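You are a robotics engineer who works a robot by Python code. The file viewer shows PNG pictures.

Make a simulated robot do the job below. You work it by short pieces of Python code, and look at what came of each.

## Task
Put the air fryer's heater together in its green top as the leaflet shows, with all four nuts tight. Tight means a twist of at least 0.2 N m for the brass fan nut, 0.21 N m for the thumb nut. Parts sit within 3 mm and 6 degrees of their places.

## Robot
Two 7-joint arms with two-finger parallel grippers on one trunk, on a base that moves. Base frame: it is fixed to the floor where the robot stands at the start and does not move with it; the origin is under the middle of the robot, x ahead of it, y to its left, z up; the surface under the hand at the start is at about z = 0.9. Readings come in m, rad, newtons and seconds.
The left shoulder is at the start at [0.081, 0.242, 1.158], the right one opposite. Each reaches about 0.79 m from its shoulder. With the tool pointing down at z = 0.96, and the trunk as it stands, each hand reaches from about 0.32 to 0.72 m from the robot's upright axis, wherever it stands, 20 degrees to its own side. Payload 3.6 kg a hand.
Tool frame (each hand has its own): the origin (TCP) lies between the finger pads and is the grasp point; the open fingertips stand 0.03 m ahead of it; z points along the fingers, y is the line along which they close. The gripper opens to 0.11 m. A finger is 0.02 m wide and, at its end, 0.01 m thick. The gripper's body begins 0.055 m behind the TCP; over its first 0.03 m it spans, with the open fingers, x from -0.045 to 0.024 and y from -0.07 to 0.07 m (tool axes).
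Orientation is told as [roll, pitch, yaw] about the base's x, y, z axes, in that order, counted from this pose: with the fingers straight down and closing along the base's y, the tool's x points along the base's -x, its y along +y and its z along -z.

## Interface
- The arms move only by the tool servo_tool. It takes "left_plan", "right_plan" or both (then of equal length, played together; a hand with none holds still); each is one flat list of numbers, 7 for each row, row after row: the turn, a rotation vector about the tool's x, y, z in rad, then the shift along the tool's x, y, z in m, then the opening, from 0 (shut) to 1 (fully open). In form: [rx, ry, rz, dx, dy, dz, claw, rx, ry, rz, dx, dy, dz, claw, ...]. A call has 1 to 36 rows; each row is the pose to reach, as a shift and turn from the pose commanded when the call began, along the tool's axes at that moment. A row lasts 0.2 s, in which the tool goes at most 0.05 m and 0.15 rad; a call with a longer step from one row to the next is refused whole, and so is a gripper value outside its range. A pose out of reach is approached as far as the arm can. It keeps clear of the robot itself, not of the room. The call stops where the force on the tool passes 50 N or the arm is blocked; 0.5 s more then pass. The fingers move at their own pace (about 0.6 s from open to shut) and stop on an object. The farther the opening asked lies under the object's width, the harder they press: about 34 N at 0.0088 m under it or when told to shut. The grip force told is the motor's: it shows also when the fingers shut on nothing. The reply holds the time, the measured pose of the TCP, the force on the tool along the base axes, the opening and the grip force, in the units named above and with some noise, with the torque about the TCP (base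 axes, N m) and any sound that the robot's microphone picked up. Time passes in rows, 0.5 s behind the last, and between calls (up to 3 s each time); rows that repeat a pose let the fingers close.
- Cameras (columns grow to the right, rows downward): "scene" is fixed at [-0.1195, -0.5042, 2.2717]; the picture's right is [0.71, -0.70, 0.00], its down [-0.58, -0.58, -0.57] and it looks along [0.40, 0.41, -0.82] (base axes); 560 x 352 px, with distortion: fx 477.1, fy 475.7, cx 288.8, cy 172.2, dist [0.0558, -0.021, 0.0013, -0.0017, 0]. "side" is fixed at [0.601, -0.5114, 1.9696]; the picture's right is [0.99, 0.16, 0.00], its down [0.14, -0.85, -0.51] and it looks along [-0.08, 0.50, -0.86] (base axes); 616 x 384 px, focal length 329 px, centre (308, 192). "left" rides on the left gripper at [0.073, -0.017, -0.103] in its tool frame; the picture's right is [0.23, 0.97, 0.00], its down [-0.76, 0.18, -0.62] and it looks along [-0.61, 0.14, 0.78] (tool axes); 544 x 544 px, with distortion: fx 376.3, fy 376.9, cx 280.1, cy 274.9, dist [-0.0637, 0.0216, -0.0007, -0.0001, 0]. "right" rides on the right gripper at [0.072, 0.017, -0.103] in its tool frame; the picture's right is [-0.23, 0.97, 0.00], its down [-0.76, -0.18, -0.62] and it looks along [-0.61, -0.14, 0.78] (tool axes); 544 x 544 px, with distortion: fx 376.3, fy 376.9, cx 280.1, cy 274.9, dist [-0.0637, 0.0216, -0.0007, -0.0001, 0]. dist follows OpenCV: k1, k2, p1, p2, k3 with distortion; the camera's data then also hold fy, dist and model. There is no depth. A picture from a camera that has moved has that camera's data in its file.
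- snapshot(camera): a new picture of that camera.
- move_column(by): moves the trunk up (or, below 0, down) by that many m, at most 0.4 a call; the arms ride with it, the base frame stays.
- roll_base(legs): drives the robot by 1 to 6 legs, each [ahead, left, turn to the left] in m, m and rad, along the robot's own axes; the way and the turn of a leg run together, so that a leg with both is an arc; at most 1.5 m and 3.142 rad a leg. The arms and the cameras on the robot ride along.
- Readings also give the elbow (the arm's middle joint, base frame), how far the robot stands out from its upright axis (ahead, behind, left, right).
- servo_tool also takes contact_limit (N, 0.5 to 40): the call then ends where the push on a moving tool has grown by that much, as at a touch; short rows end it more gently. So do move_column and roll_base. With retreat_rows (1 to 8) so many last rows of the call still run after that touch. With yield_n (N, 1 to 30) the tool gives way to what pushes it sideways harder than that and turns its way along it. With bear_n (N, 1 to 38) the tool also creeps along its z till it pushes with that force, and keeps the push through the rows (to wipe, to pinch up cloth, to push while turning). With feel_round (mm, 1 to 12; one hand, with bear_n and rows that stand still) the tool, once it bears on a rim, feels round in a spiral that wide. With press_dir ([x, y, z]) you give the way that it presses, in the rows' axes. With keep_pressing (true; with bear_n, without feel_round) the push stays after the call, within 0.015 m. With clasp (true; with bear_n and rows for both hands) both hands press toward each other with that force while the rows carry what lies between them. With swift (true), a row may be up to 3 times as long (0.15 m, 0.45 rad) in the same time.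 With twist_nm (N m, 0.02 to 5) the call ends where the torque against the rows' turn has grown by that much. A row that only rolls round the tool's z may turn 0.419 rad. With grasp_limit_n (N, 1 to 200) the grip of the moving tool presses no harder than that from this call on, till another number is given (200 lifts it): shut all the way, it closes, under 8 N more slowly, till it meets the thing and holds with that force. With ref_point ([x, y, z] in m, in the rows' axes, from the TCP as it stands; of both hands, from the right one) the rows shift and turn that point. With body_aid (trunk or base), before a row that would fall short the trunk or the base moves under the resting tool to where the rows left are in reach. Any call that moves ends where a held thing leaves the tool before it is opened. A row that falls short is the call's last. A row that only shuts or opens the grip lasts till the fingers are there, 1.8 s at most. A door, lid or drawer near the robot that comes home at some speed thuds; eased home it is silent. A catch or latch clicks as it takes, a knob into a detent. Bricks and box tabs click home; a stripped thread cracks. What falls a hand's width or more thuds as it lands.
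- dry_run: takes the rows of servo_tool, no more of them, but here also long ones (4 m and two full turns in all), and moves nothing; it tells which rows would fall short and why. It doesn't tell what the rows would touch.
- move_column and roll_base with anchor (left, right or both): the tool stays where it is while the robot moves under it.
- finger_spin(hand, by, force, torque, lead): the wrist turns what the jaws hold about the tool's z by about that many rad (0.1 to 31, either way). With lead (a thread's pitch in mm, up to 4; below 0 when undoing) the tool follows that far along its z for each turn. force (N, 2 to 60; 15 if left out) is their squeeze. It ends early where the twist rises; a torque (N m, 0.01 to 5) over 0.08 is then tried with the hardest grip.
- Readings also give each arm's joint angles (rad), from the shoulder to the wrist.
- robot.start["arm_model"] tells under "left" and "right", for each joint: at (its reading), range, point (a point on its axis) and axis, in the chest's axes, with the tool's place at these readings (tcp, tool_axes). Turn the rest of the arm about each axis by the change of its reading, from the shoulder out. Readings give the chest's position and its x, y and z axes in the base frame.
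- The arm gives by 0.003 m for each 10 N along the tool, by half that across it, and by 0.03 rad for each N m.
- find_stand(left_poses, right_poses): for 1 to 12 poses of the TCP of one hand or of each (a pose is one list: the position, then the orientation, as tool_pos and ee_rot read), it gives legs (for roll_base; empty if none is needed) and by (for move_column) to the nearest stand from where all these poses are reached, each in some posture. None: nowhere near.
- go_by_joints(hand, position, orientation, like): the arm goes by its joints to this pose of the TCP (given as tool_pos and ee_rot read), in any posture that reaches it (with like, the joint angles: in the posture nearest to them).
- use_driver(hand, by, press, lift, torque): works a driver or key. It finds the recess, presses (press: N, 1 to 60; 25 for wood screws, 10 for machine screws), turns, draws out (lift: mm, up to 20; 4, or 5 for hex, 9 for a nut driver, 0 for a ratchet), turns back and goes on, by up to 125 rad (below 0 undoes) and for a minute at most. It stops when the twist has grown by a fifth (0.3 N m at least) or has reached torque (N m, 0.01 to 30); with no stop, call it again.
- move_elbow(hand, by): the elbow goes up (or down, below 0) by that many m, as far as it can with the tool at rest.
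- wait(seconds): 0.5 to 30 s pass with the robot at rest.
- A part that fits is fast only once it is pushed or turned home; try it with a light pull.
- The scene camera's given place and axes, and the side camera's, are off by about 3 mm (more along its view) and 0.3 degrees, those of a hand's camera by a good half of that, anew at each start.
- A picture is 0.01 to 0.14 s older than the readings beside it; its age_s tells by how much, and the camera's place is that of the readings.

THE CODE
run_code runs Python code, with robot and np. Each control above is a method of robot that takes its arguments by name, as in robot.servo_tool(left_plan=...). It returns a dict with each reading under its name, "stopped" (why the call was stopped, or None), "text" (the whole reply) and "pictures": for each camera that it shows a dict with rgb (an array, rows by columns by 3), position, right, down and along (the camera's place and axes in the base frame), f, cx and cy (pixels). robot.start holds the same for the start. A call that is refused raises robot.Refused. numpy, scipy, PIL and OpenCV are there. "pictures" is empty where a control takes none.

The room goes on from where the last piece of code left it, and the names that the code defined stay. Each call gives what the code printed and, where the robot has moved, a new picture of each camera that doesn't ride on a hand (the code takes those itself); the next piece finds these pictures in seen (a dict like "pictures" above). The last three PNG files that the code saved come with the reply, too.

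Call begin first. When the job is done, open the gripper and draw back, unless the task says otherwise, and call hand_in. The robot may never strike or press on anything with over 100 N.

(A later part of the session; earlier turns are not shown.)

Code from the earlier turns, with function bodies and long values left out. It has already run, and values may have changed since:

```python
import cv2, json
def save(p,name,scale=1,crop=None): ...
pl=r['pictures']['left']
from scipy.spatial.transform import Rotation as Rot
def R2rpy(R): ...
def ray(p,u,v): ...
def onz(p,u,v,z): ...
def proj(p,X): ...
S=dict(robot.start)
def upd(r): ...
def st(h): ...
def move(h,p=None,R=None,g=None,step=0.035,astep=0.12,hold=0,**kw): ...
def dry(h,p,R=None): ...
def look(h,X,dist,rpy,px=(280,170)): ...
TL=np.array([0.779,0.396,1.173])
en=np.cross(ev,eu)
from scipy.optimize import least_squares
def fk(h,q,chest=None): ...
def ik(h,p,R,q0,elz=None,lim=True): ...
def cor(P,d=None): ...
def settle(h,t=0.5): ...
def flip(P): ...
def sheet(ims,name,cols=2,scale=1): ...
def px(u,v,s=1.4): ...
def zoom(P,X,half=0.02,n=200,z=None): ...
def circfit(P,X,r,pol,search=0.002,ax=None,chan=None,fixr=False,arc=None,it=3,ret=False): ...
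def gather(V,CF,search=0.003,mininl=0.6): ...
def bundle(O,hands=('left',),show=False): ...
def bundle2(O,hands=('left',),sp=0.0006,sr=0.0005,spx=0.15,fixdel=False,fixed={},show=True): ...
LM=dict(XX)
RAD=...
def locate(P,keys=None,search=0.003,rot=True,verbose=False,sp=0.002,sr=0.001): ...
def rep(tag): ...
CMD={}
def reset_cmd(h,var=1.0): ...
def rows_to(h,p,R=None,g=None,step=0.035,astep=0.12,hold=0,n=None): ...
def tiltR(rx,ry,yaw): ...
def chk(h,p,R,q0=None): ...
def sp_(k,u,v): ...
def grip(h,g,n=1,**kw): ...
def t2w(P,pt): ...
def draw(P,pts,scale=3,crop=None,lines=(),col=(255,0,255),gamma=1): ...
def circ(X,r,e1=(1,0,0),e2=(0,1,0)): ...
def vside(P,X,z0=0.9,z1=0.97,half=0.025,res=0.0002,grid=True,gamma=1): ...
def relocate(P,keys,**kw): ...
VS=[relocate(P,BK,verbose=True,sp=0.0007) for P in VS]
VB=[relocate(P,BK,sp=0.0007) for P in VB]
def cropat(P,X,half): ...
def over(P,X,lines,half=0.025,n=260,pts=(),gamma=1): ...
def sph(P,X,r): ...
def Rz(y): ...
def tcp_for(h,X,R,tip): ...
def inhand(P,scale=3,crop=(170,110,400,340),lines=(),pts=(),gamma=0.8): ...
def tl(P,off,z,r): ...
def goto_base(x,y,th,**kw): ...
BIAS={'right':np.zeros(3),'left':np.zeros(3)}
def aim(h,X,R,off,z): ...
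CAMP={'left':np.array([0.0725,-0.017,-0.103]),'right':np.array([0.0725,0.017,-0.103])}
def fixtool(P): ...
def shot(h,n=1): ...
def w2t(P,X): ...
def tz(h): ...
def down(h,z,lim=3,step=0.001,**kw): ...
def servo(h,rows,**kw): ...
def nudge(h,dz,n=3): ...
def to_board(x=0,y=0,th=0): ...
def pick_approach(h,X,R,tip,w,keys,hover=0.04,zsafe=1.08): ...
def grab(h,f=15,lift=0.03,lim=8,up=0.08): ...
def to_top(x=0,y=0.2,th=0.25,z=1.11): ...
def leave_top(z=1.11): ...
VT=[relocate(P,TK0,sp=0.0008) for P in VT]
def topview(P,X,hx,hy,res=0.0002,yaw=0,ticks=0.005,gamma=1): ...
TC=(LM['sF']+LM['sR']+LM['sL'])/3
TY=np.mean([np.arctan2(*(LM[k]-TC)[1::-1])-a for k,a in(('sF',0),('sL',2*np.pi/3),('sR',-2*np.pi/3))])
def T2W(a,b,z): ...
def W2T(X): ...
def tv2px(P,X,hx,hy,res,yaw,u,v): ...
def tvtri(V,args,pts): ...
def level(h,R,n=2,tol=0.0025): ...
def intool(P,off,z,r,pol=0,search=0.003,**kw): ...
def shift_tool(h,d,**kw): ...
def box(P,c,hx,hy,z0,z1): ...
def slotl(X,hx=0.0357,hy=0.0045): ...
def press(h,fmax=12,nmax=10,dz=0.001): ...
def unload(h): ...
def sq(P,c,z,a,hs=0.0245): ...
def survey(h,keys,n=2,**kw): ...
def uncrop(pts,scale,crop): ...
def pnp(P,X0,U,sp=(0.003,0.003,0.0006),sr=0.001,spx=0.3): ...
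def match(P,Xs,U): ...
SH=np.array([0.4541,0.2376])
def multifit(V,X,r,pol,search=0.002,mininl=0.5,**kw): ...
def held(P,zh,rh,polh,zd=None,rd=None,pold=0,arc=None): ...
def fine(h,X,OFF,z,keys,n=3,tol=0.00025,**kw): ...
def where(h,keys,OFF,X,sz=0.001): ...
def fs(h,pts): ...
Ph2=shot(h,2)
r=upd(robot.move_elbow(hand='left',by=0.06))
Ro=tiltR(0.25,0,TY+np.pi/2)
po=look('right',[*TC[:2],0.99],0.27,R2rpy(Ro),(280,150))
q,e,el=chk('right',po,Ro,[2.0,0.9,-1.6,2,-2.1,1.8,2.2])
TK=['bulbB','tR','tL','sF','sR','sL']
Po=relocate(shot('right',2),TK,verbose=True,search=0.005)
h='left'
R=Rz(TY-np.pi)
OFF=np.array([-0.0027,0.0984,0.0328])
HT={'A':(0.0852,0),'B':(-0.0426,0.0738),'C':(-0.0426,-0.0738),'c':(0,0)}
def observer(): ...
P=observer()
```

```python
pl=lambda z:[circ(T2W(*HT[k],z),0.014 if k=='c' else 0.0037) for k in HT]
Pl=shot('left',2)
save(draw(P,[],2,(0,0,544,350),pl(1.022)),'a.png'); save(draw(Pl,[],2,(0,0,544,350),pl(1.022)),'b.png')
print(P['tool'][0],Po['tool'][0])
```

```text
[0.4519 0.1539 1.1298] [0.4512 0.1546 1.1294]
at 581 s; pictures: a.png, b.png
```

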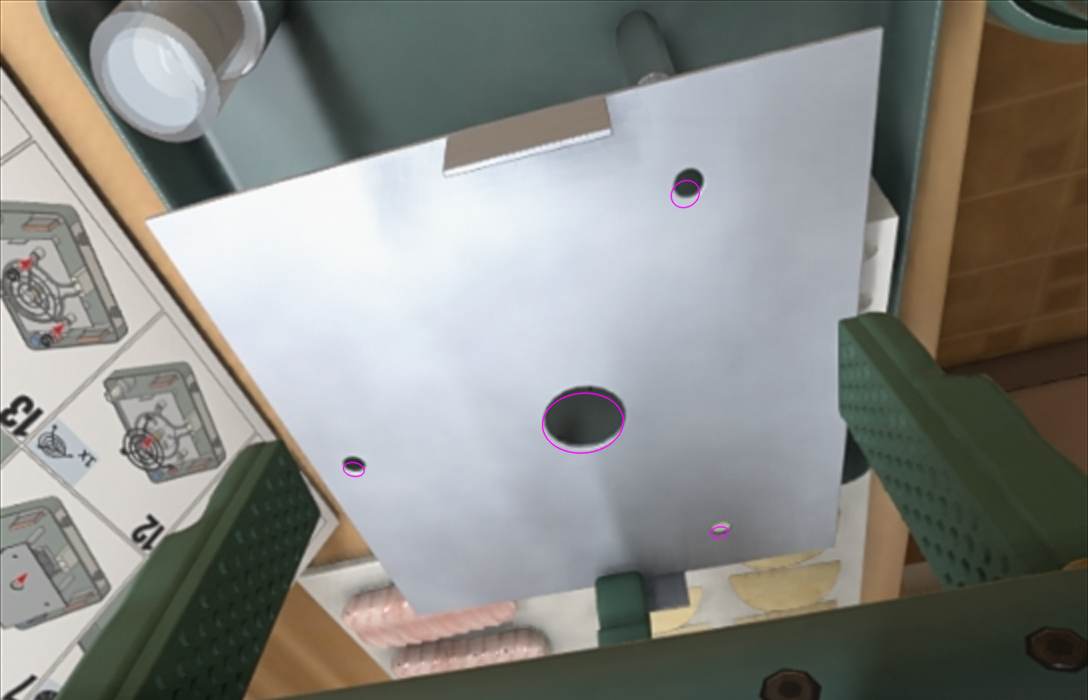

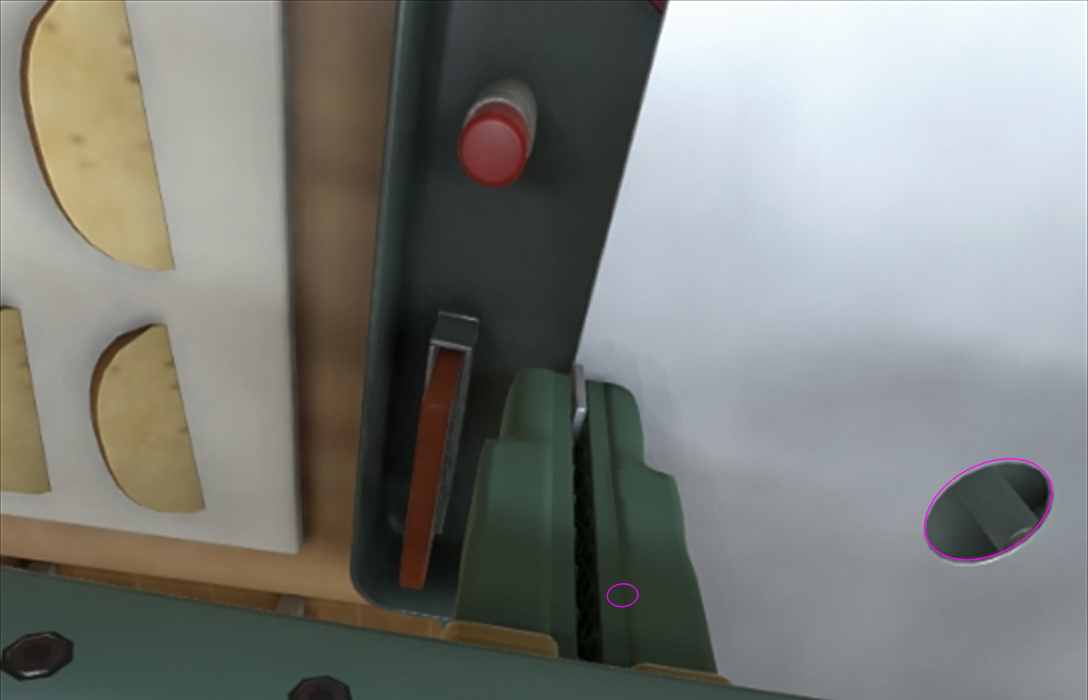

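```python
def onplane(P,u,v,O,n):
    o,w=ray(P,u,v); return o+w*((np.array(O)-o)@n)/(w@n)
def track(Pref,P,pts,win=21):
    g=lambda Q: cv2.cvtColor(Q['rgb'],cv2.COLOR_RGB2GRAY).astype(np.float32)
    def nrm(a):
        m=cv2.GaussianBlur(a,(0,0),6); s=np.sqrt(cv2.GaussianBlur((a-m)**2,(0,0),6))+3; return np.clip(128+45*(a-m)/s,0,255).astype(np.uint8)
    p0=np.array(pts,np.float32).reshape(-1,1,2)
    p1,ok,err=cv2.calcOpticalFlowPyrLK(nrm(g(Pref)),nrm(g(P)),p0,None,winSize=(win,win),maxLevel=1,criteria=(3,50,0.001))
    return p1.reshape(-1,2),ok.ravel()>0,err.ravel()
zz=np.array([0,0,1.])
BG=[((20,130),(TL,en)),((45,160),(TL,en)),((25,210),(TL,en)),((80,225),(TL,en)),((75,195),(TL,en)),((20,290),(TL,en)),((62,35),([0,0,0.985],zz)),((85,60),([0,0,0.985],zz)),((420,290),([0,0,0.915],zz)),((365,292),([0,0,0.915],zz)),((265,322),([0,0,0.92],zz))]
def observe(Pref,BG,n=2,P=None):
    P=P or shot('right',n); U0=np.array([b[0] for b in BG],float); U,ok,err=track(Pref,P,U0); d=U-U0
    ok&=np.linalg.norm(d-np.median(d[ok],0),axis=1)<1.0
    X=np.array([onplane(Pref,*b[0],*b[1]) for b in BG])
    Q=dict(P); Q['pos0']=Pref['pos0'].copy(); Q['R0']=Pref['R0'].copy(); Q['tool']=Pref['tool']
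    print('bg shift',np.round(np.median(d[ok],0),2),ok.sum())
    return pnp(Q,X[ok],U[ok],sp=(0.0006,)*3,sr=0.0015,spx=0.15)
def rigid(obs,model,x0,sig):
    """obs: list of (P,key,uv); model: key->(a,b,dz) in the top's axes; x: offset xyz (top axes, z absolute), tilt about x,y, yaw"""
    RT=Rot.from_euler('z',TY).as_matrix()
    def pts(x,k): return np.array([TC[0],TC[1],0])+RT@(x[:3]+Rot.from_rotvec(x[3:]).as_matrix()@np.array(model[k]))
    def f(x): return np.r_[np.concatenate([(proj(P,pts(x,k))[0]-uv)/0.15 for P,k,uv in obs]),(x-x0)/sig]
    s=least_squares(f,x0,x_scale=0.001); sd=np.sqrt(np.diag(np.linalg.inv(s.jac.T@s.jac)))
    print('pose mm/mrad',np.round(s.x*1000,2),'+-',np.round(sd*1000,2),'res',np.round(s.fun[:-6]*0.15,2)); return s.x,{k:W2T(pts(s.x,k)) for k in model}
PM={k:(*v,0) for k,v in HT.items()}
def plate_pose(P,z,tilt=0.0):
    obs=[]
    for k in HT:
        c=circfit(P,T2W(*HT[k],z+tilt*HT[k][1]),0.0139 if k=='c' else 0.0036,0 if k=='B' else 1,0.004 if k!='B' else 0.003)
        if c and c['inl']>0.4: obs.append((P,k,c['uv'])); print(k,round(c['r']*1000,2),round(c['inl'],2),end='; ')
    x,pp=rigid(obs,PM,np.array([0,0,z,0,0,0]),np.array([.005,.005,.003,.02,.01,.02]))
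    for k in pp: print('  ',k,np.round((pp[k]-[*HT[k],0])*1000,2),end='')
    print(); return x,obs
Q=observe(Po,BG); x,obs=plate_pose(Q,1.019,0.01)
save(draw(Q,[onz(Q,*o[2],1.02) for o in obs],2,(0,0,544,350)),'a.png')
```

```text
bg shift [0.28 0.21] 10
pnp [-0.03 -0.23 -0.15 -0.64 -0.97  0.6 ] res [ 0.03 -0.03  0.01 -0.04 -0.01 -0.06 -0.05  0.02  0.01  0.01 -0.16 -0.07  0.04  0.07  0.02  0.08  0.22 -0.32 -0.13  0.24]
A 3.84 1.0; B 3.26 0.71; C 3.93 1.0; c 14.15 0.92; pose mm/mrad [  -1.85   -1.77 1020.71   -0.     -7.14    1.11] +- [0.05 0.21 0.26 2.37 2.16 1.07] res [-0.04  0.04  0.04  0.06 -0.01  0.07  0.01 -0.18]
   A [  -1.85   -1.68 1021.32]   B [  -1.93   -1.82 1020.41]   C [  -1.77   -1.82 1020.41]   c [  -1.85   -1.77 1020.71]
at 581 s; pictures: a.png
```

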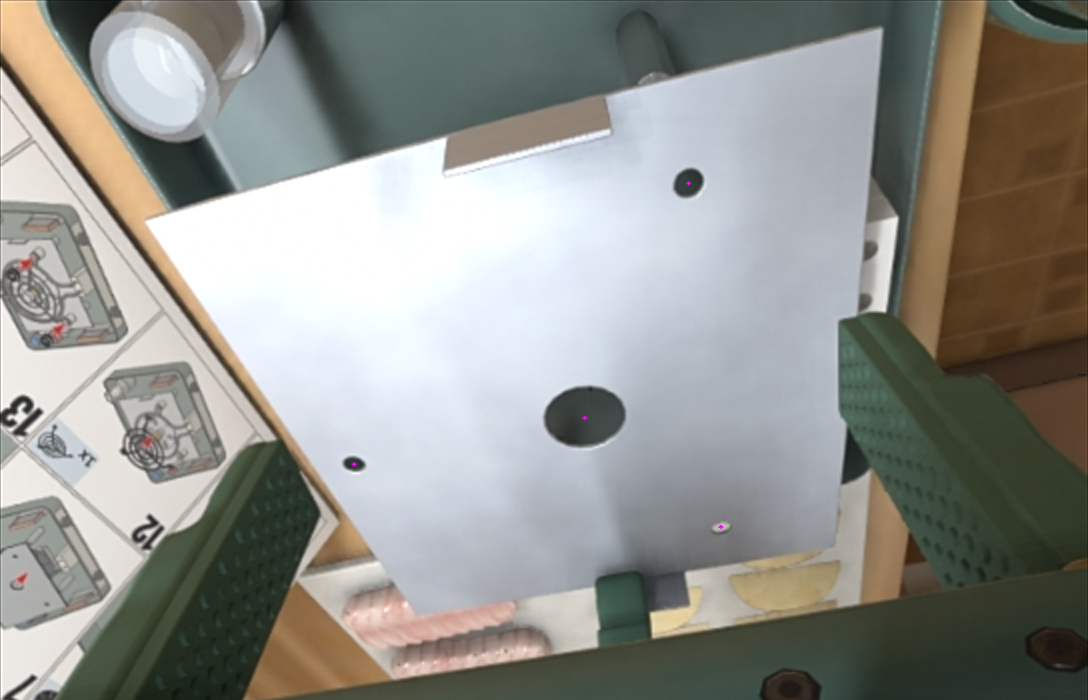

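```python
RTm=Rot.from_euler('z',TY).as_matrix()
def correct(h,x,z,rot=(0,0,1),piv=None,**kw):
    """move the held part from pose x to centred, at height z"""
    c=np.array([TC[0],TC[1],0])+RTm@x[:3]; tgt=np.array([TC[0],TC[1],z])
    dR=Rot.from_rotvec(RTm@(-x[3:]*np.array(rot))).as_matrix()
    p=CMD[h][0]; pn=tgt+dR@(p+BIAS[h]-c)-BIAS[h]; CMD[h][2]=0
    r=move(h,pn,dR@CMD[h][1],step=0.004,**kw); CMD[h][2]=0; return r
correct(h,x,1.006,rot=(0,0.5,0))
Q=observe(Po,BG); x,obs=plate_pose(Q,1.006)
if np.abs(x[:2]).max()>0.0003 or abs(x[5])>0.003:
    correct(h,x,1.0045,rot=(0,0,1)); Q=observe(Po,BG); x,obs=plate_pose(Q,1.0045)
st(h)
save(draw(Q,[onz(Q,*o[2],1.02) for o in obs],2,(0,0,544,350)),'a.png')
```

```text
bg shift [0.26 0.23] 11
pnp [ 0.11 -0.21 -0.62  0.45 -1.42  0.23] res [ 0.02 -0.05  0.05 -0.06  0.02  0.01  0.04  0.03  0.1   0.02 -0.09  0.02 -0.03 -0.04  0.01  0.05  0.56 -0.45 -0.86  0.31  0.11  0.15]
A 3.72 0.97; B 3.62 0.92; C 3.9 0.9; c 13.93 0.99; pose mm/mrad [   0.74    0.21 1006.04    6.28    2.17    0.18] +- [0.06 0.23 0.29 2.59 2.32 1.09] res [ 0.   -0.01 -0.01 -0.02 -0.   -0.01  0.01  0.04]
   A [   0.74    0.23 1005.86]   B [   0.73    0.2  1006.6 ]   C [   0.75    0.21 1005.67]   c [   0.74    0.21 1006.04]
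bg shift [0.17 0.13] 11
pnp [ 0.08 -0.15 -0.57  0.35 -1.44  0.44] res [ 0.04 -0.06  0.05 -0.03  0.01 -0.01  0.04  0.03  0.08  0.   -0.1   0.03  0.    0.   -0.01  0.02  0.56 -0.48 -0.76  0.32  0.04  0.15]
A 3.72 0.96; B 3.63 0.83; C 3.9 0.83; c 13.96 0.92; pose mm/mrad [  -0.14    0.56 1004.9     5.19    3.03    1.15] +- [0.06 0.23 0.29 2.6  2.33 1.1 ] res [ 0.    0.01 -0.01 -0.    0.   -0.   -0.   -0.  ]
   A [  -0.14    0.66 1004.64]   B [  -0.23    0.51 1005.41]   C [  -0.06    0.51 1004.65]   c [  -0.14    0.56 1004.9 ]
left p [0.4528 0.3382 1.039 ] rpy [ 0.003 -0.005 -3.099] F [0.6, 0.2, -2.1] M [0.19, 0.02, -0.01] w 0.0016 gf 34.3 stop None
at 583 s; pictures: scene, side, a.png
```

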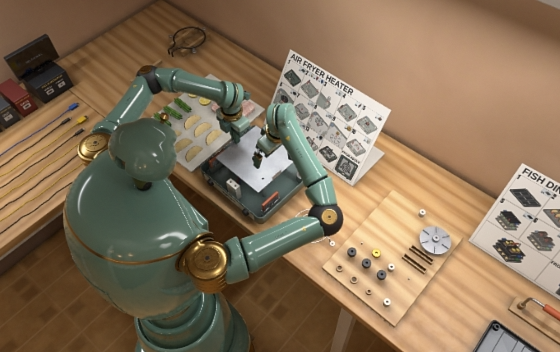

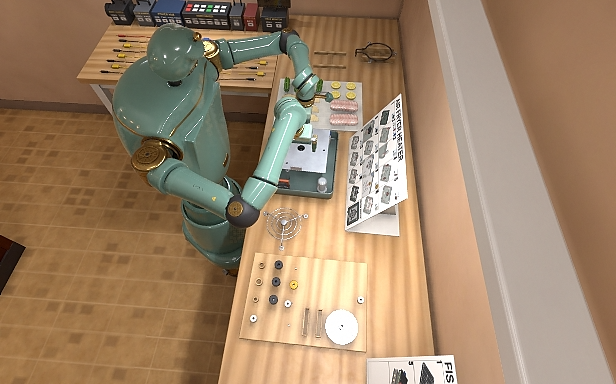

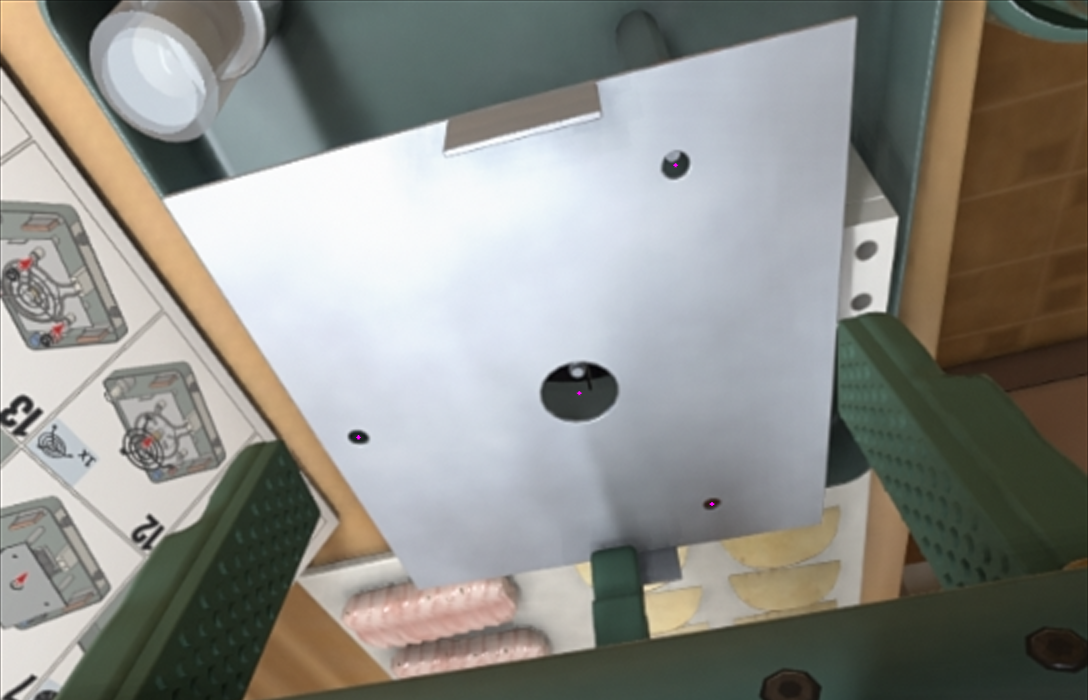

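```python
CMD[h][2]=0
r=move(h,CMD[h][0]+[0.0001,-0.0003,-0.002]); CMD[h][2]=0
r=move(h,CMD[h][0]+[0,0,-0.008],step=0.0007,contact_limit=2.5); st(h)
Q=observe(Po,BG)
save(draw(Q,[],3,(130,30,440,300)),'a.png')
```

```text
left p [0.4548 0.3368 1.0287] rpy [ 0.003 -0.005 -3.099] F [0.1, -0.6, -1.7] M [0.21, 0.01, -0.01] w 0.0016 gf 34.3 stop None
bg shift [0.08 0.07] 11
pnp [ 0.07 -0.12 -0.6   0.65 -1.41  0.51] res [ 0.03 -0.06  0.05 -0.02 -0.   -0.    0.04  0.    0.06 -0.02 -0.06  0.03  0.02 -0.04 -0.03  0.06  0.53 -0.49 -0.87  0.37  0.22  0.16]
at 586 s; pictures: scene, side, a.png
```

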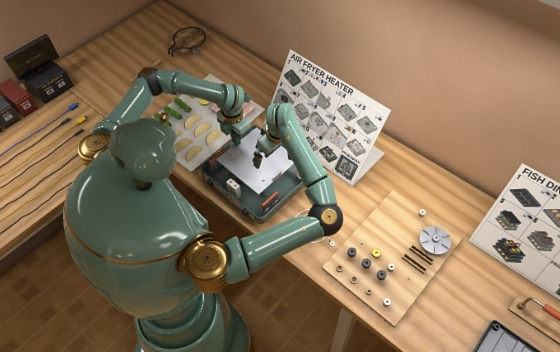

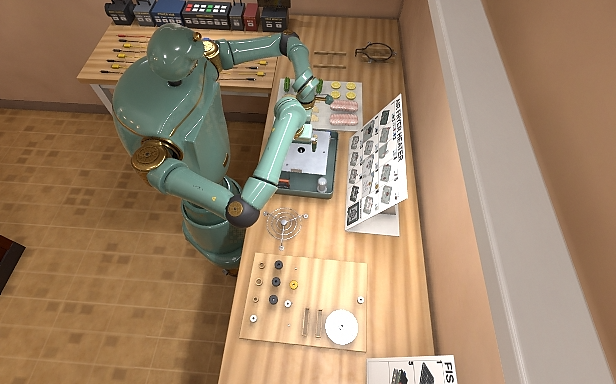

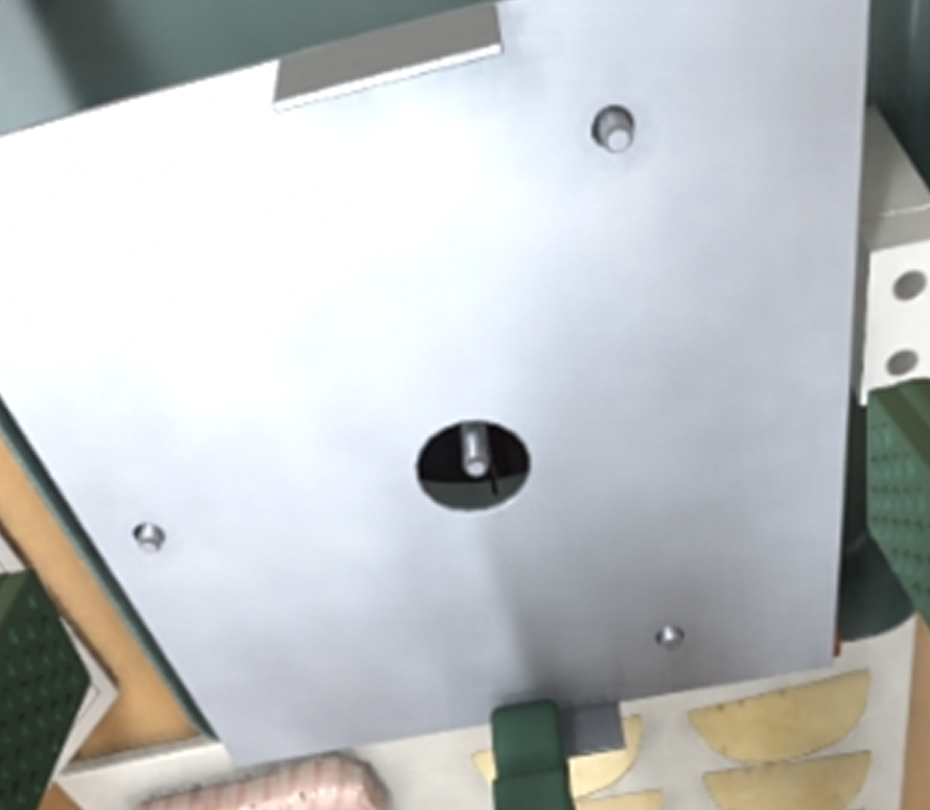

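```python
CMD[h][2]=0
r=move(h,CMD[h][0]+[0,0,-0.018],step=0.001,contact_limit=2.5); st(h)
if not r['stopped']:
    CMD[h][2]=0; r=move(h,CMD[h][0]+[0,0,-0.018],step=0.001,contact_limit=3); st(h)
Q=observe(Po,BG)
save(draw(Q,[],3,(130,0,440,300),pl(0.962)),'a.png')
```

```text
left p [0.4544 0.3371 1.0115] rpy [ 0.003 -0.005 -3.099] F [-0.2, -0.4, -1.9] M [0.21, 0.03, 0.03] w 0.0016 gf 34.4 stop None
STOPPED: stopped in row 19 (left hand): the force on the tool changed by as much as was asked; the commanded pose now lies on the row's line, as far along as the tool got
left p [0.4557 0.3371 0.9962] rpy [ 0.005 -0.003 -3.099] F [0.1, -0.1, -0.6] M [0.14, -0.06, 0.03] w 0.0016 gf 33.8 stop stopped in row 19 (left hand): the force on the tool changed by as much as was asked; the commanded pose now lies on the row's line, as far along as the tool got
bg shift [0.03 0.19] 10
pnp [-0.21 -0.18 -0.07 -0.52 -0.69  0.53] res [ 0.04 -0.02 -0.   -0.05 -0.04 -0.07 -0.06 -0.02 -0.03 -0.01 -0.15 -0.08  0.03  0.06  0.06  0.12  0.24 -0.33 -0.08  0.28]
at 594 s; pictures: scene, side, a.png
```

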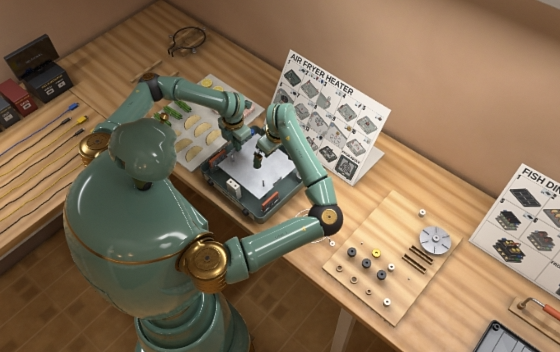

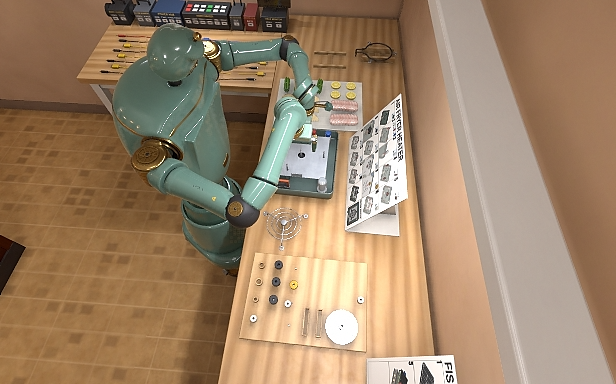

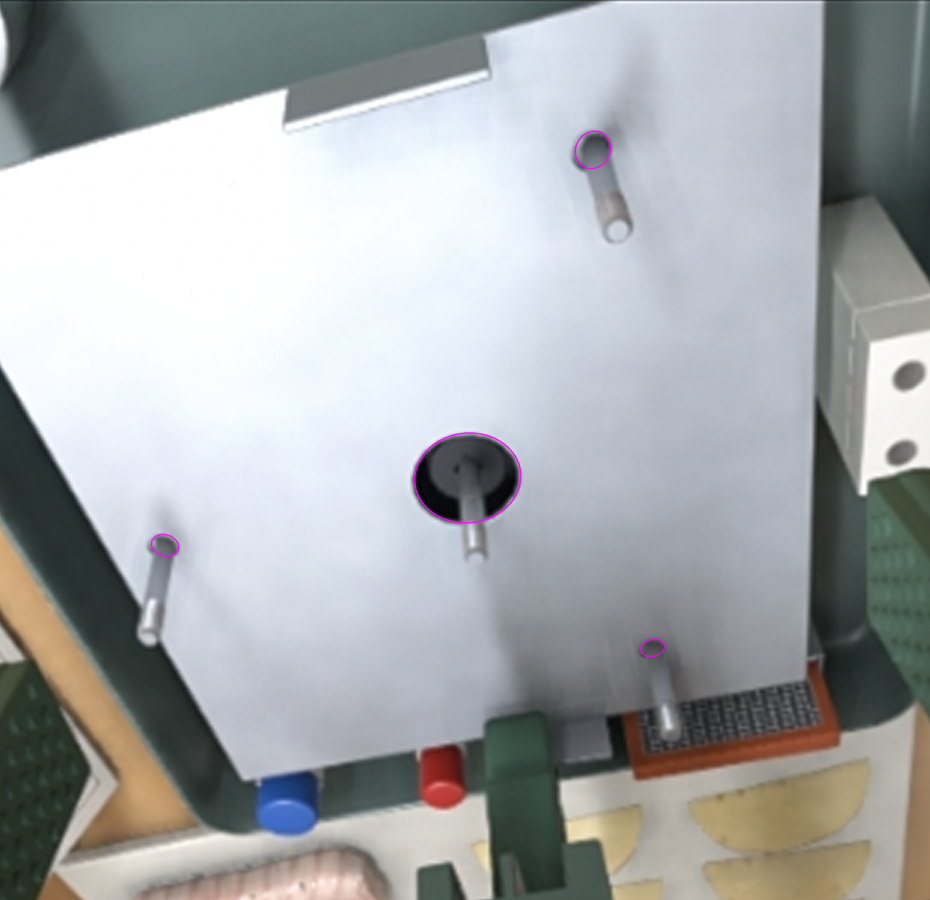

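```python
CMD[h][2]=0; move(h,CMD[h][0]+[0,0,-0.0005])
grip(h,0.010/0.11,2); st(h); move(h,CMD[h][0]+[0,0,0.04],step=0.008,contact_limit=4); move(h,CMD[h][0]+[0,0.05,0.08])
move(h,[0.43,0.50,1.12],Rz(-1.5),g=1); move(h,[0.42,0.52,1.12],Rz(0.0))
h='right'
V2=[shot(h,2)]
for t,C,d in(((0,0,TY+np.pi/2-2*np.pi),[*TC[:2],0.98],0.25),((0,0,-3.6),[*TC[:2],0.98],0.25),((0,0,-2.5),[*TC[:2],0.98],0.25),((0,0,-1.4),[*TC[:2],0.98],0.25),((0,0,-0.2),[TC[0]-0.03,TC[1],0.98],0.26)):
    R=tiltR(*t); p=look(h,C,d,R2rpy(R),(280,150)); move(h,p,R,astep=0.14); settle(h); V2.append(shot(h,2)); print(S['right_tool_pos'])
sheet([P['rgb'][:370] for P in V2],'a.png',3,1.0)
```

```text
left p [0.4551 0.3366 0.9951] rpy [-0.001 -0.005 -3.1  ] F [0.4, -0.5, 0.1] M [0.02, -0.02, -0.01] w 0.0106 gf 0.0 stop None
[0.4532, 0.2238, 1.1125]
[0.4655, 0.2297, 1.1116]
[0.4669, 0.2428, 1.1101]
[0.4542, 0.2488, 1.111]
[0.4109, 0.2432, 1.1205]
at 616 s; pictures: scene, side, a.png
```

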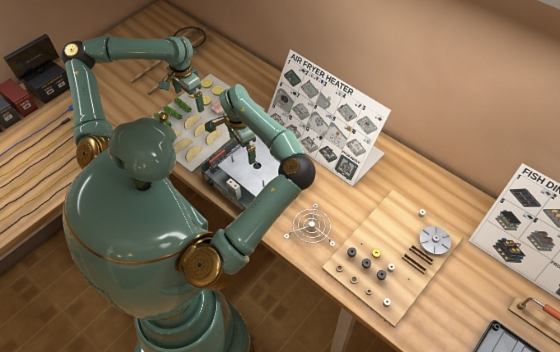

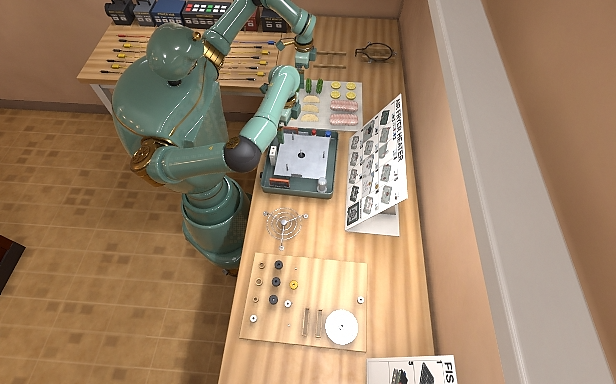

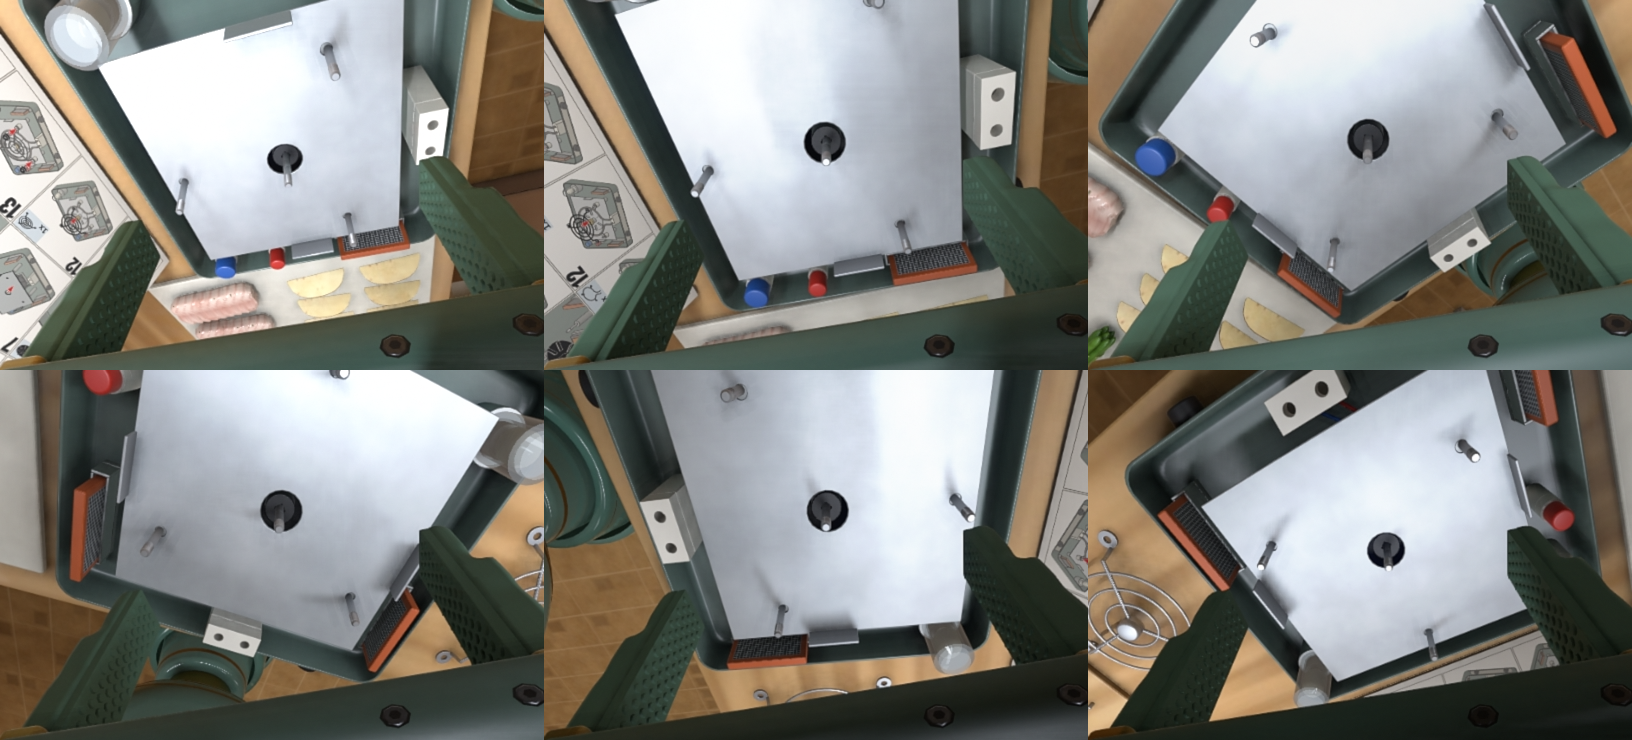

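```python
for k,s in(('pF','sF'),('pR','sR'),('pL','sL')):
    X,r=multifit(VT,[*LM[s][:2],1.0008],0.002,-1,0.0012,0.5); LM[k]=X; RAD[k]=(0.002,-1); print(k,W2T(X))
C2={'pc2':([*TC[:2],0.9615],0.0139,1),'tR':(LM['tR'],0.0039,1),'tL':(LM['tL'],0.0039,1),'pF':(LM['pF'],0.002,-1),'pR':(LM['pR'],0.002,-1),'pL':(LM['pL'],0.002,-1),'tip':([*SH,0.9945],0.002,-1)}
V2r=[]
LM['pc2']=np.array([*TC[:2],0.9615]); RAD['pc2']=(0.0139,1)
V2r=[relocate(P,['pc2','tR','tL'],sp=0.001) for P in V2]
O2=gather(V2r,C2,search=0.001,mininl=0.55)
D,XX,dv=bundle2(O2,hands=('right',),fixdel=True,fixed={k:LM[k] for k in('tR','tL','pF','pR','pL') if k in O2},sp=0.0007)
for k in XX: print(k,XX[k],W2T(XX[k]))
sheet([over(P,X,[circ(X,0.002)],half=0.008,n=200) for X in(LM['pF'],LM['pR'],LM['pL'],XX.get('tip',[*SH,0.9945])) for P in V2r],'a.png',6)
```

```text
[0.5393 0.2409 0.9992] r [2.11 2.1  2.1  2.18 2.14 2.08 2.02 2.04 2.02 1.23 2.01 2.17 1.93 2.03] [0.05, 0.14, 0.1, 0.2, 0.07, 0.06, 0.1, 0.06, 0.17, 0.52, 0.04, 0.11, 0.09, 0.11]
pF [ 0.0851 -0.      0.9992]
[0.4147 0.162  0.9995] r [1.99 1.98 2.08 2.11 2.09 1.91 1.93 2.07 1.94 2.13 2.03 2.03 1.94] [0.11, 0.06, 0.11, 0.1, 0.1, 0.15, 0.1, 0.14, 0.16, 0.14, 0.06, 0.05, 0.06]
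pR [-0.0427 -0.0737  0.9995]
[0.4087 0.3094 0.9995] r [2.04 2.02 1.98 2.07 2.02 2.39 1.99 2.01 2.03] [0.09, 0.02, 0.11, 0.04, 0.15, 0.24, 0.09, 0.03, 0.04]
pL [-0.0427  0.0738  0.9995]
pc2 [(0, 13.91), (1, 14.01), (2, 14.0), (3, 13.99), (4, 14.0), (5, 13.98)]
tR [(0, 3.74), (1, 3.86), (2, 3.77), (3, 3.71), (4, 3.75), (5, 3.8)]
tL [(0, 3.69), (1, 3.9), (2, 3.77), (3, 3.72), (4, 3.79), (5, 3.81)]
pF [(0, 2.0), (1, 2.1), (2, 2.04), (4, 1.96), (5, 2.02)]
pR [(0, 1.85), (2, 1.83), (3, 1.62), (4, 1.98), (5, 1.97)]
pL [(0, 2.18), (1, 2.03), (2, 1.97), (3, 1.72), (4, 1.92), (5, 1.98)]
tip [(0, 1.72), (1, 1.94), (2, 1.74), (3, 1.7), (4, 2.02), (5, 1.86)]
rms px 0.14064667759509353 med 0.062245886219486124 cost 45.52075605368286
del [ 0.9703  1.7288 -1.3775  0.3355 -0.7699 -2.3639] +- [0.001 0.001 0.001 0.001 0.001 0.001]
pc2 [0.4548 0.2367 0.9628] [ 0.0005 -0.0007  0.9628]
tip [0.4538 0.2378 0.9939] [-0.0004  0.0004  0.9939]
at 616 s; pictures: a.png
```

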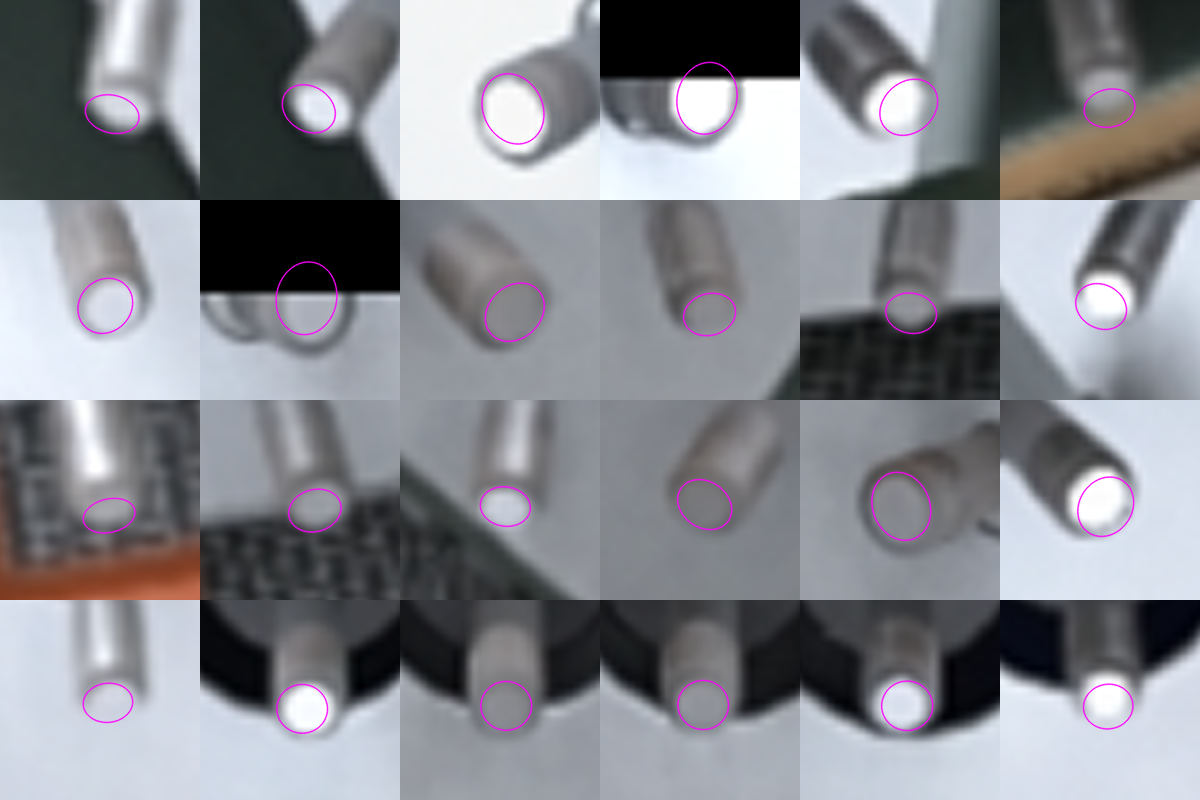

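```python
LM['pc2']=XX['pc2']; LM['tip']=XX['tip']; RAD['tip']=(0.0019,-1); SH=np.array([0.4539,0.2378]); RAD['pc2']=(0.014,1)
SF=LM['sfan']
sD,sDr=multifit([VB[3],VB[4],VB[10],VB[9],VB[2],VB[5],VS[1]],[*SF[:2],0.925],0.05,0,0.004)
sheet([topview(V,[*SF[:2],0.932],0.056,0.056,0.00025) for V in (VS[1],VB[2],VB[3],VB[4],VB[5],VB[10])],'b.png',3)
move(h,[0.45,0.05,1.12],Rz(-1.3)); to_board(0.05,-0.02,0.15); st(h)
```

```text
[ 0.6783 -0.3414  0.9241] r [48.2  48.4  48.26 48.17 48.26] [0.05, 0.11, 0.09, 0.1, 0.11]
base [0.0501, -0.0229, 0.146] None []
right p [ 0.5166 -0.115   1.1208] rpy [-0.001 -0.001 -1.154] F [-0.6, 0.2, -0.2] M [0.01, 0.01, -0.01] w 0.1094 gf 0.0 stop None
at 622 s; pictures: scene, side, b.png
```

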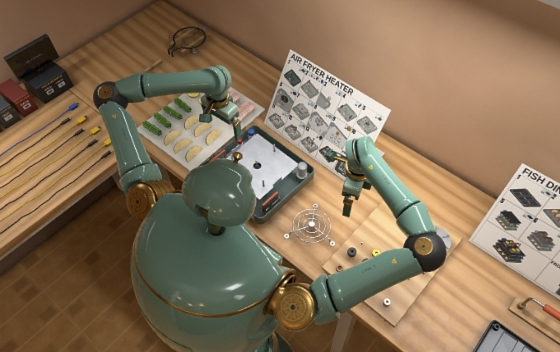

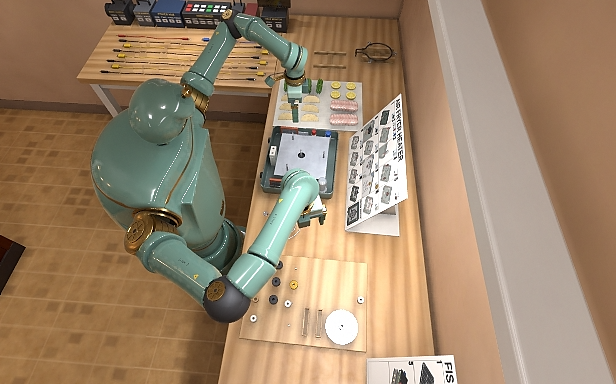

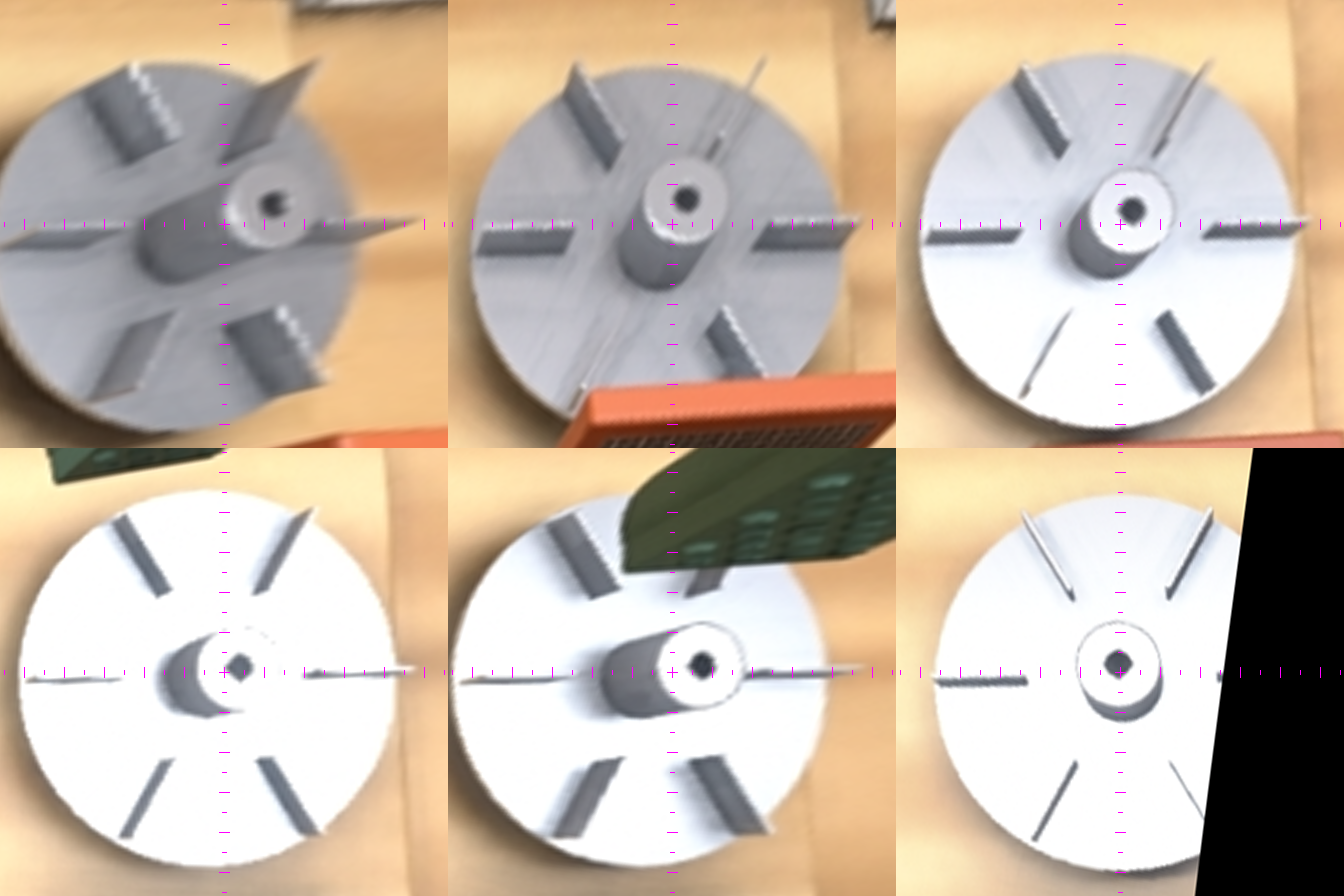

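```python
R=Rz(-1.54); BK=['sp1','sp1O','sp2','sp2O','sp3','sp3O','n1','n2','n3','brass','sfan']
print(dry(h,aim(h,SF,R,[0,0,0],1.06),R))
move(h,aim(h,SF,R,[0,0,0],1.06),R,g=0.027/0.11); move(h,aim(h,SF,R,[0,0,0],1.0),R); level(h,R)
LM['sD']=sD; RAD['sD']=(0.04826,0)
Ps=survey(h,BK+['sD'],2,verbose=True,search=0.005)
move(h,aim(h,SF,R,[0,0,0],0.972),R,step=0.007)
P0=shot(h); c=intool(P0,(0,0),0.972-0.9387,0.00315,1); print(c)
shift_tool(h,[c['t'][0],c['t'][1],0])
r=move(h,CMD[h][0]+[0,0,0.9578-0.972],R,step=0.003,contact_limit=4); st(h)
P=shot(h); o=held(P,0.0191,0.00315,1,0.0191+0.0146,0.04826,0)
save(inhand(P,3,crop=(100,30,450,340),lines=[tl(P,(0,0),0.0191,0.0102)],gamma=1.2),'a.png')
```

```text
every row is in reach
rpy [0.003, 0.002, -1.543]
['sfan', 'sD'] [ 0.18  0.06 -0.19 -0.06]
['sfan', 'sD'] [ 0.19  0.04 -0.2  -0.04]
true-cmd [[2.58, -0.93, 0.68], [2.3, -0.76, 0.07]]
{'X': array([ 0.6788, -0.3413,  0.9391]), 'r': 0.003316999893262519, 'inl': 0.9583333333333334, 'uv': array([278.6288, 205.4364]), 't': array([0.0002, 0.0003, 0.0333])}
right p [ 0.6769 -0.3404  0.9581] rpy [ 0.001  0.002 -1.543] F [0.8, -0.4, -0.9] M [-0.01, 0.01, 0.0] w 0.0267 gf 0.0 stop None
hole [-0.2145  0.1047 19.1   ] 3.3178801449991298 1.0
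disc [-0.339   0.1671 33.7   ] 48.009253735041646 0.6805555555555556 z by size 34.41396682416641
at 631 s; pictures: scene, side, a.png
```

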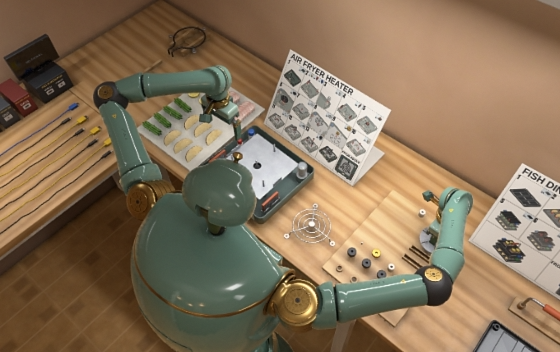

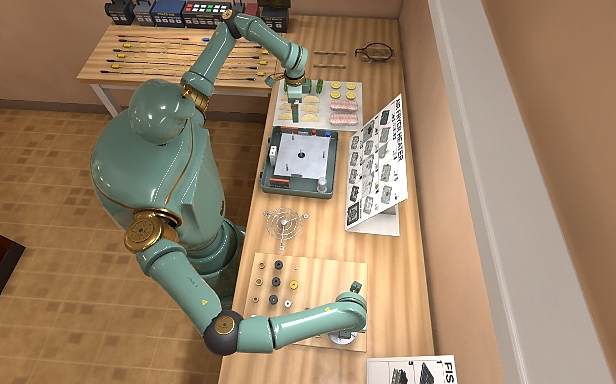

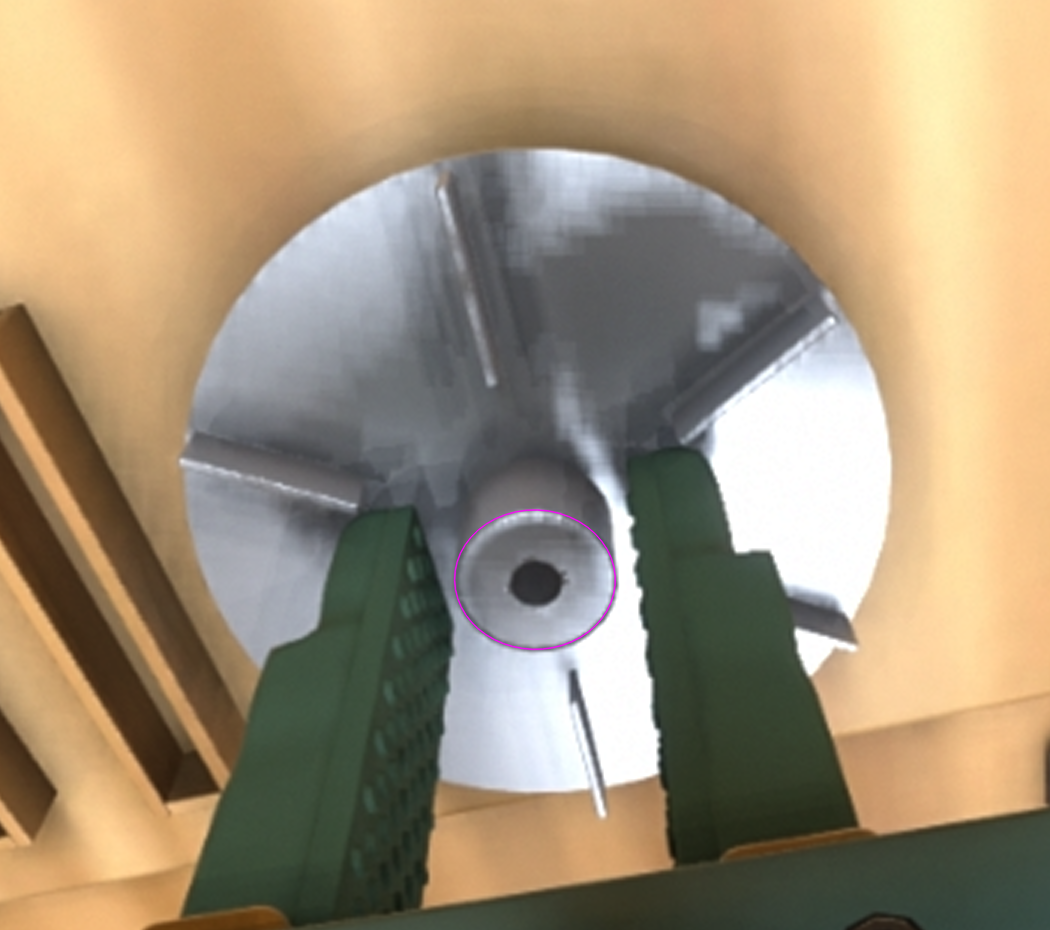

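```python
Pg,Ph=grab(h,25,lift=0.025,up=0.11)
o=held(Pg,0.0196,0.00315,1,0.0342,0.04826,0); o=held(Ph,0.0196,0.00315,1,0.0342,0.04826,0)
OFF=np.array([(o[0]['t'][0]+o[1]['t'][0])/2,(o[0]['t'][1]+o[1]['t'][1])/2,0.0473]); print(OFF)
move(h,[0.55,-0.2,1.12]); goto_base(0.0,-0.02,0.15)
to_top(0,0.2,0.3,z=1.12)
R=Rz(TY-np.pi/2); TK=['tR','tL','pF','pR','pL']
move(h,aim(h,SH,R,OFF,1.11),R); move(h,aim(h,SH,R,OFF,1.065),R,step=0.015); level(h,R); st(h)
Ps=survey(h,['tR','tL'],1,verbose=True,search=0.005)
P=fine(h,SH,OFF,1.047,TK,verbose=True,search=0.0015)
save(draw(P,[],2,(0,0,544,350),[circ(LM[k],RAD[k][0]) for k in TK],gamma=0.9),'a.png')
```

```text
right p [ 0.6773 -0.3402  0.9581] rpy [ 0.004 -0.004 -1.544] F [-0.4, 0.5, -0.1] M [0.0, 0.01, 0.0] w 0.0203 gf 20.1 stop None
right p [ 0.6759 -0.3406  0.9831] rpy [ 0.004 -0.006 -1.546] F [-0.1, 0.4, -1.6] M [-0.05, -0.02, 0.0] w 0.0203 gf 20.1 stop None
hole [-0.417 -0.088 19.6  ] 3.322547850356364 1.0
disc [-0.4698 -0.0741 34.2   ] 48.18861086905791 0.6944444444444444 z by size 34.40325526278128
hole [-0.429  -0.0937 19.6   ] 3.3215898668970074 0.9861111111111112
disc [-0.4923 -0.061  34.2   ] 48.184852120489424 0.6944444444444444 z by size 34.41397365800915
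[-0.0005 -0.0001  0.0473]
base [-0.0039, -0.0227, 0.149] None []
base [0.0022, 0.202, 0.298] None []
rpy [-0.003, 0.005, -1.53]
right p [0.4523 0.239  1.0651] rpy [-0.003  0.005 -1.53 ] F [0.2, 0.4, -0.9] M [-0.01, -0.01, -0.01] w 0.0203 gf 20.1 stop None
['tR', 'tL'] [-0.05 -0.08  0.04  0.07]
true-cmd [[-1.34, -0.2, -0.0]]
['tR', 'tL', 'pF', 'pL'] [ 0.09  0.08  0.09  0.04 -0.09  0.01 -0.04 -0.11]
err mm [  2.86  -0.27 -17.07]
['tR', 'tL', 'pF', 'pL'] [ 0.13  0.13  0.07  0.06 -0.09  0.03 -0.05 -0.16]
err mm [-0.59  0.4   0.37]
['tR', 'tL', 'pF', 'pL'] [ 0.14  0.12  0.07  0.05 -0.07  0.03 -0.08 -0.14]
err mm [-0.4  -0.67 -0.03]
['tR', 'tL', 'pF', 'pL'] [ 0.11  0.1   0.06  0.01 -0.04  0.01 -0.07 -0.08]
err mm [-0.17  0.16  0.1 ]
at 647 s; pictures: scene, side, a.png
```

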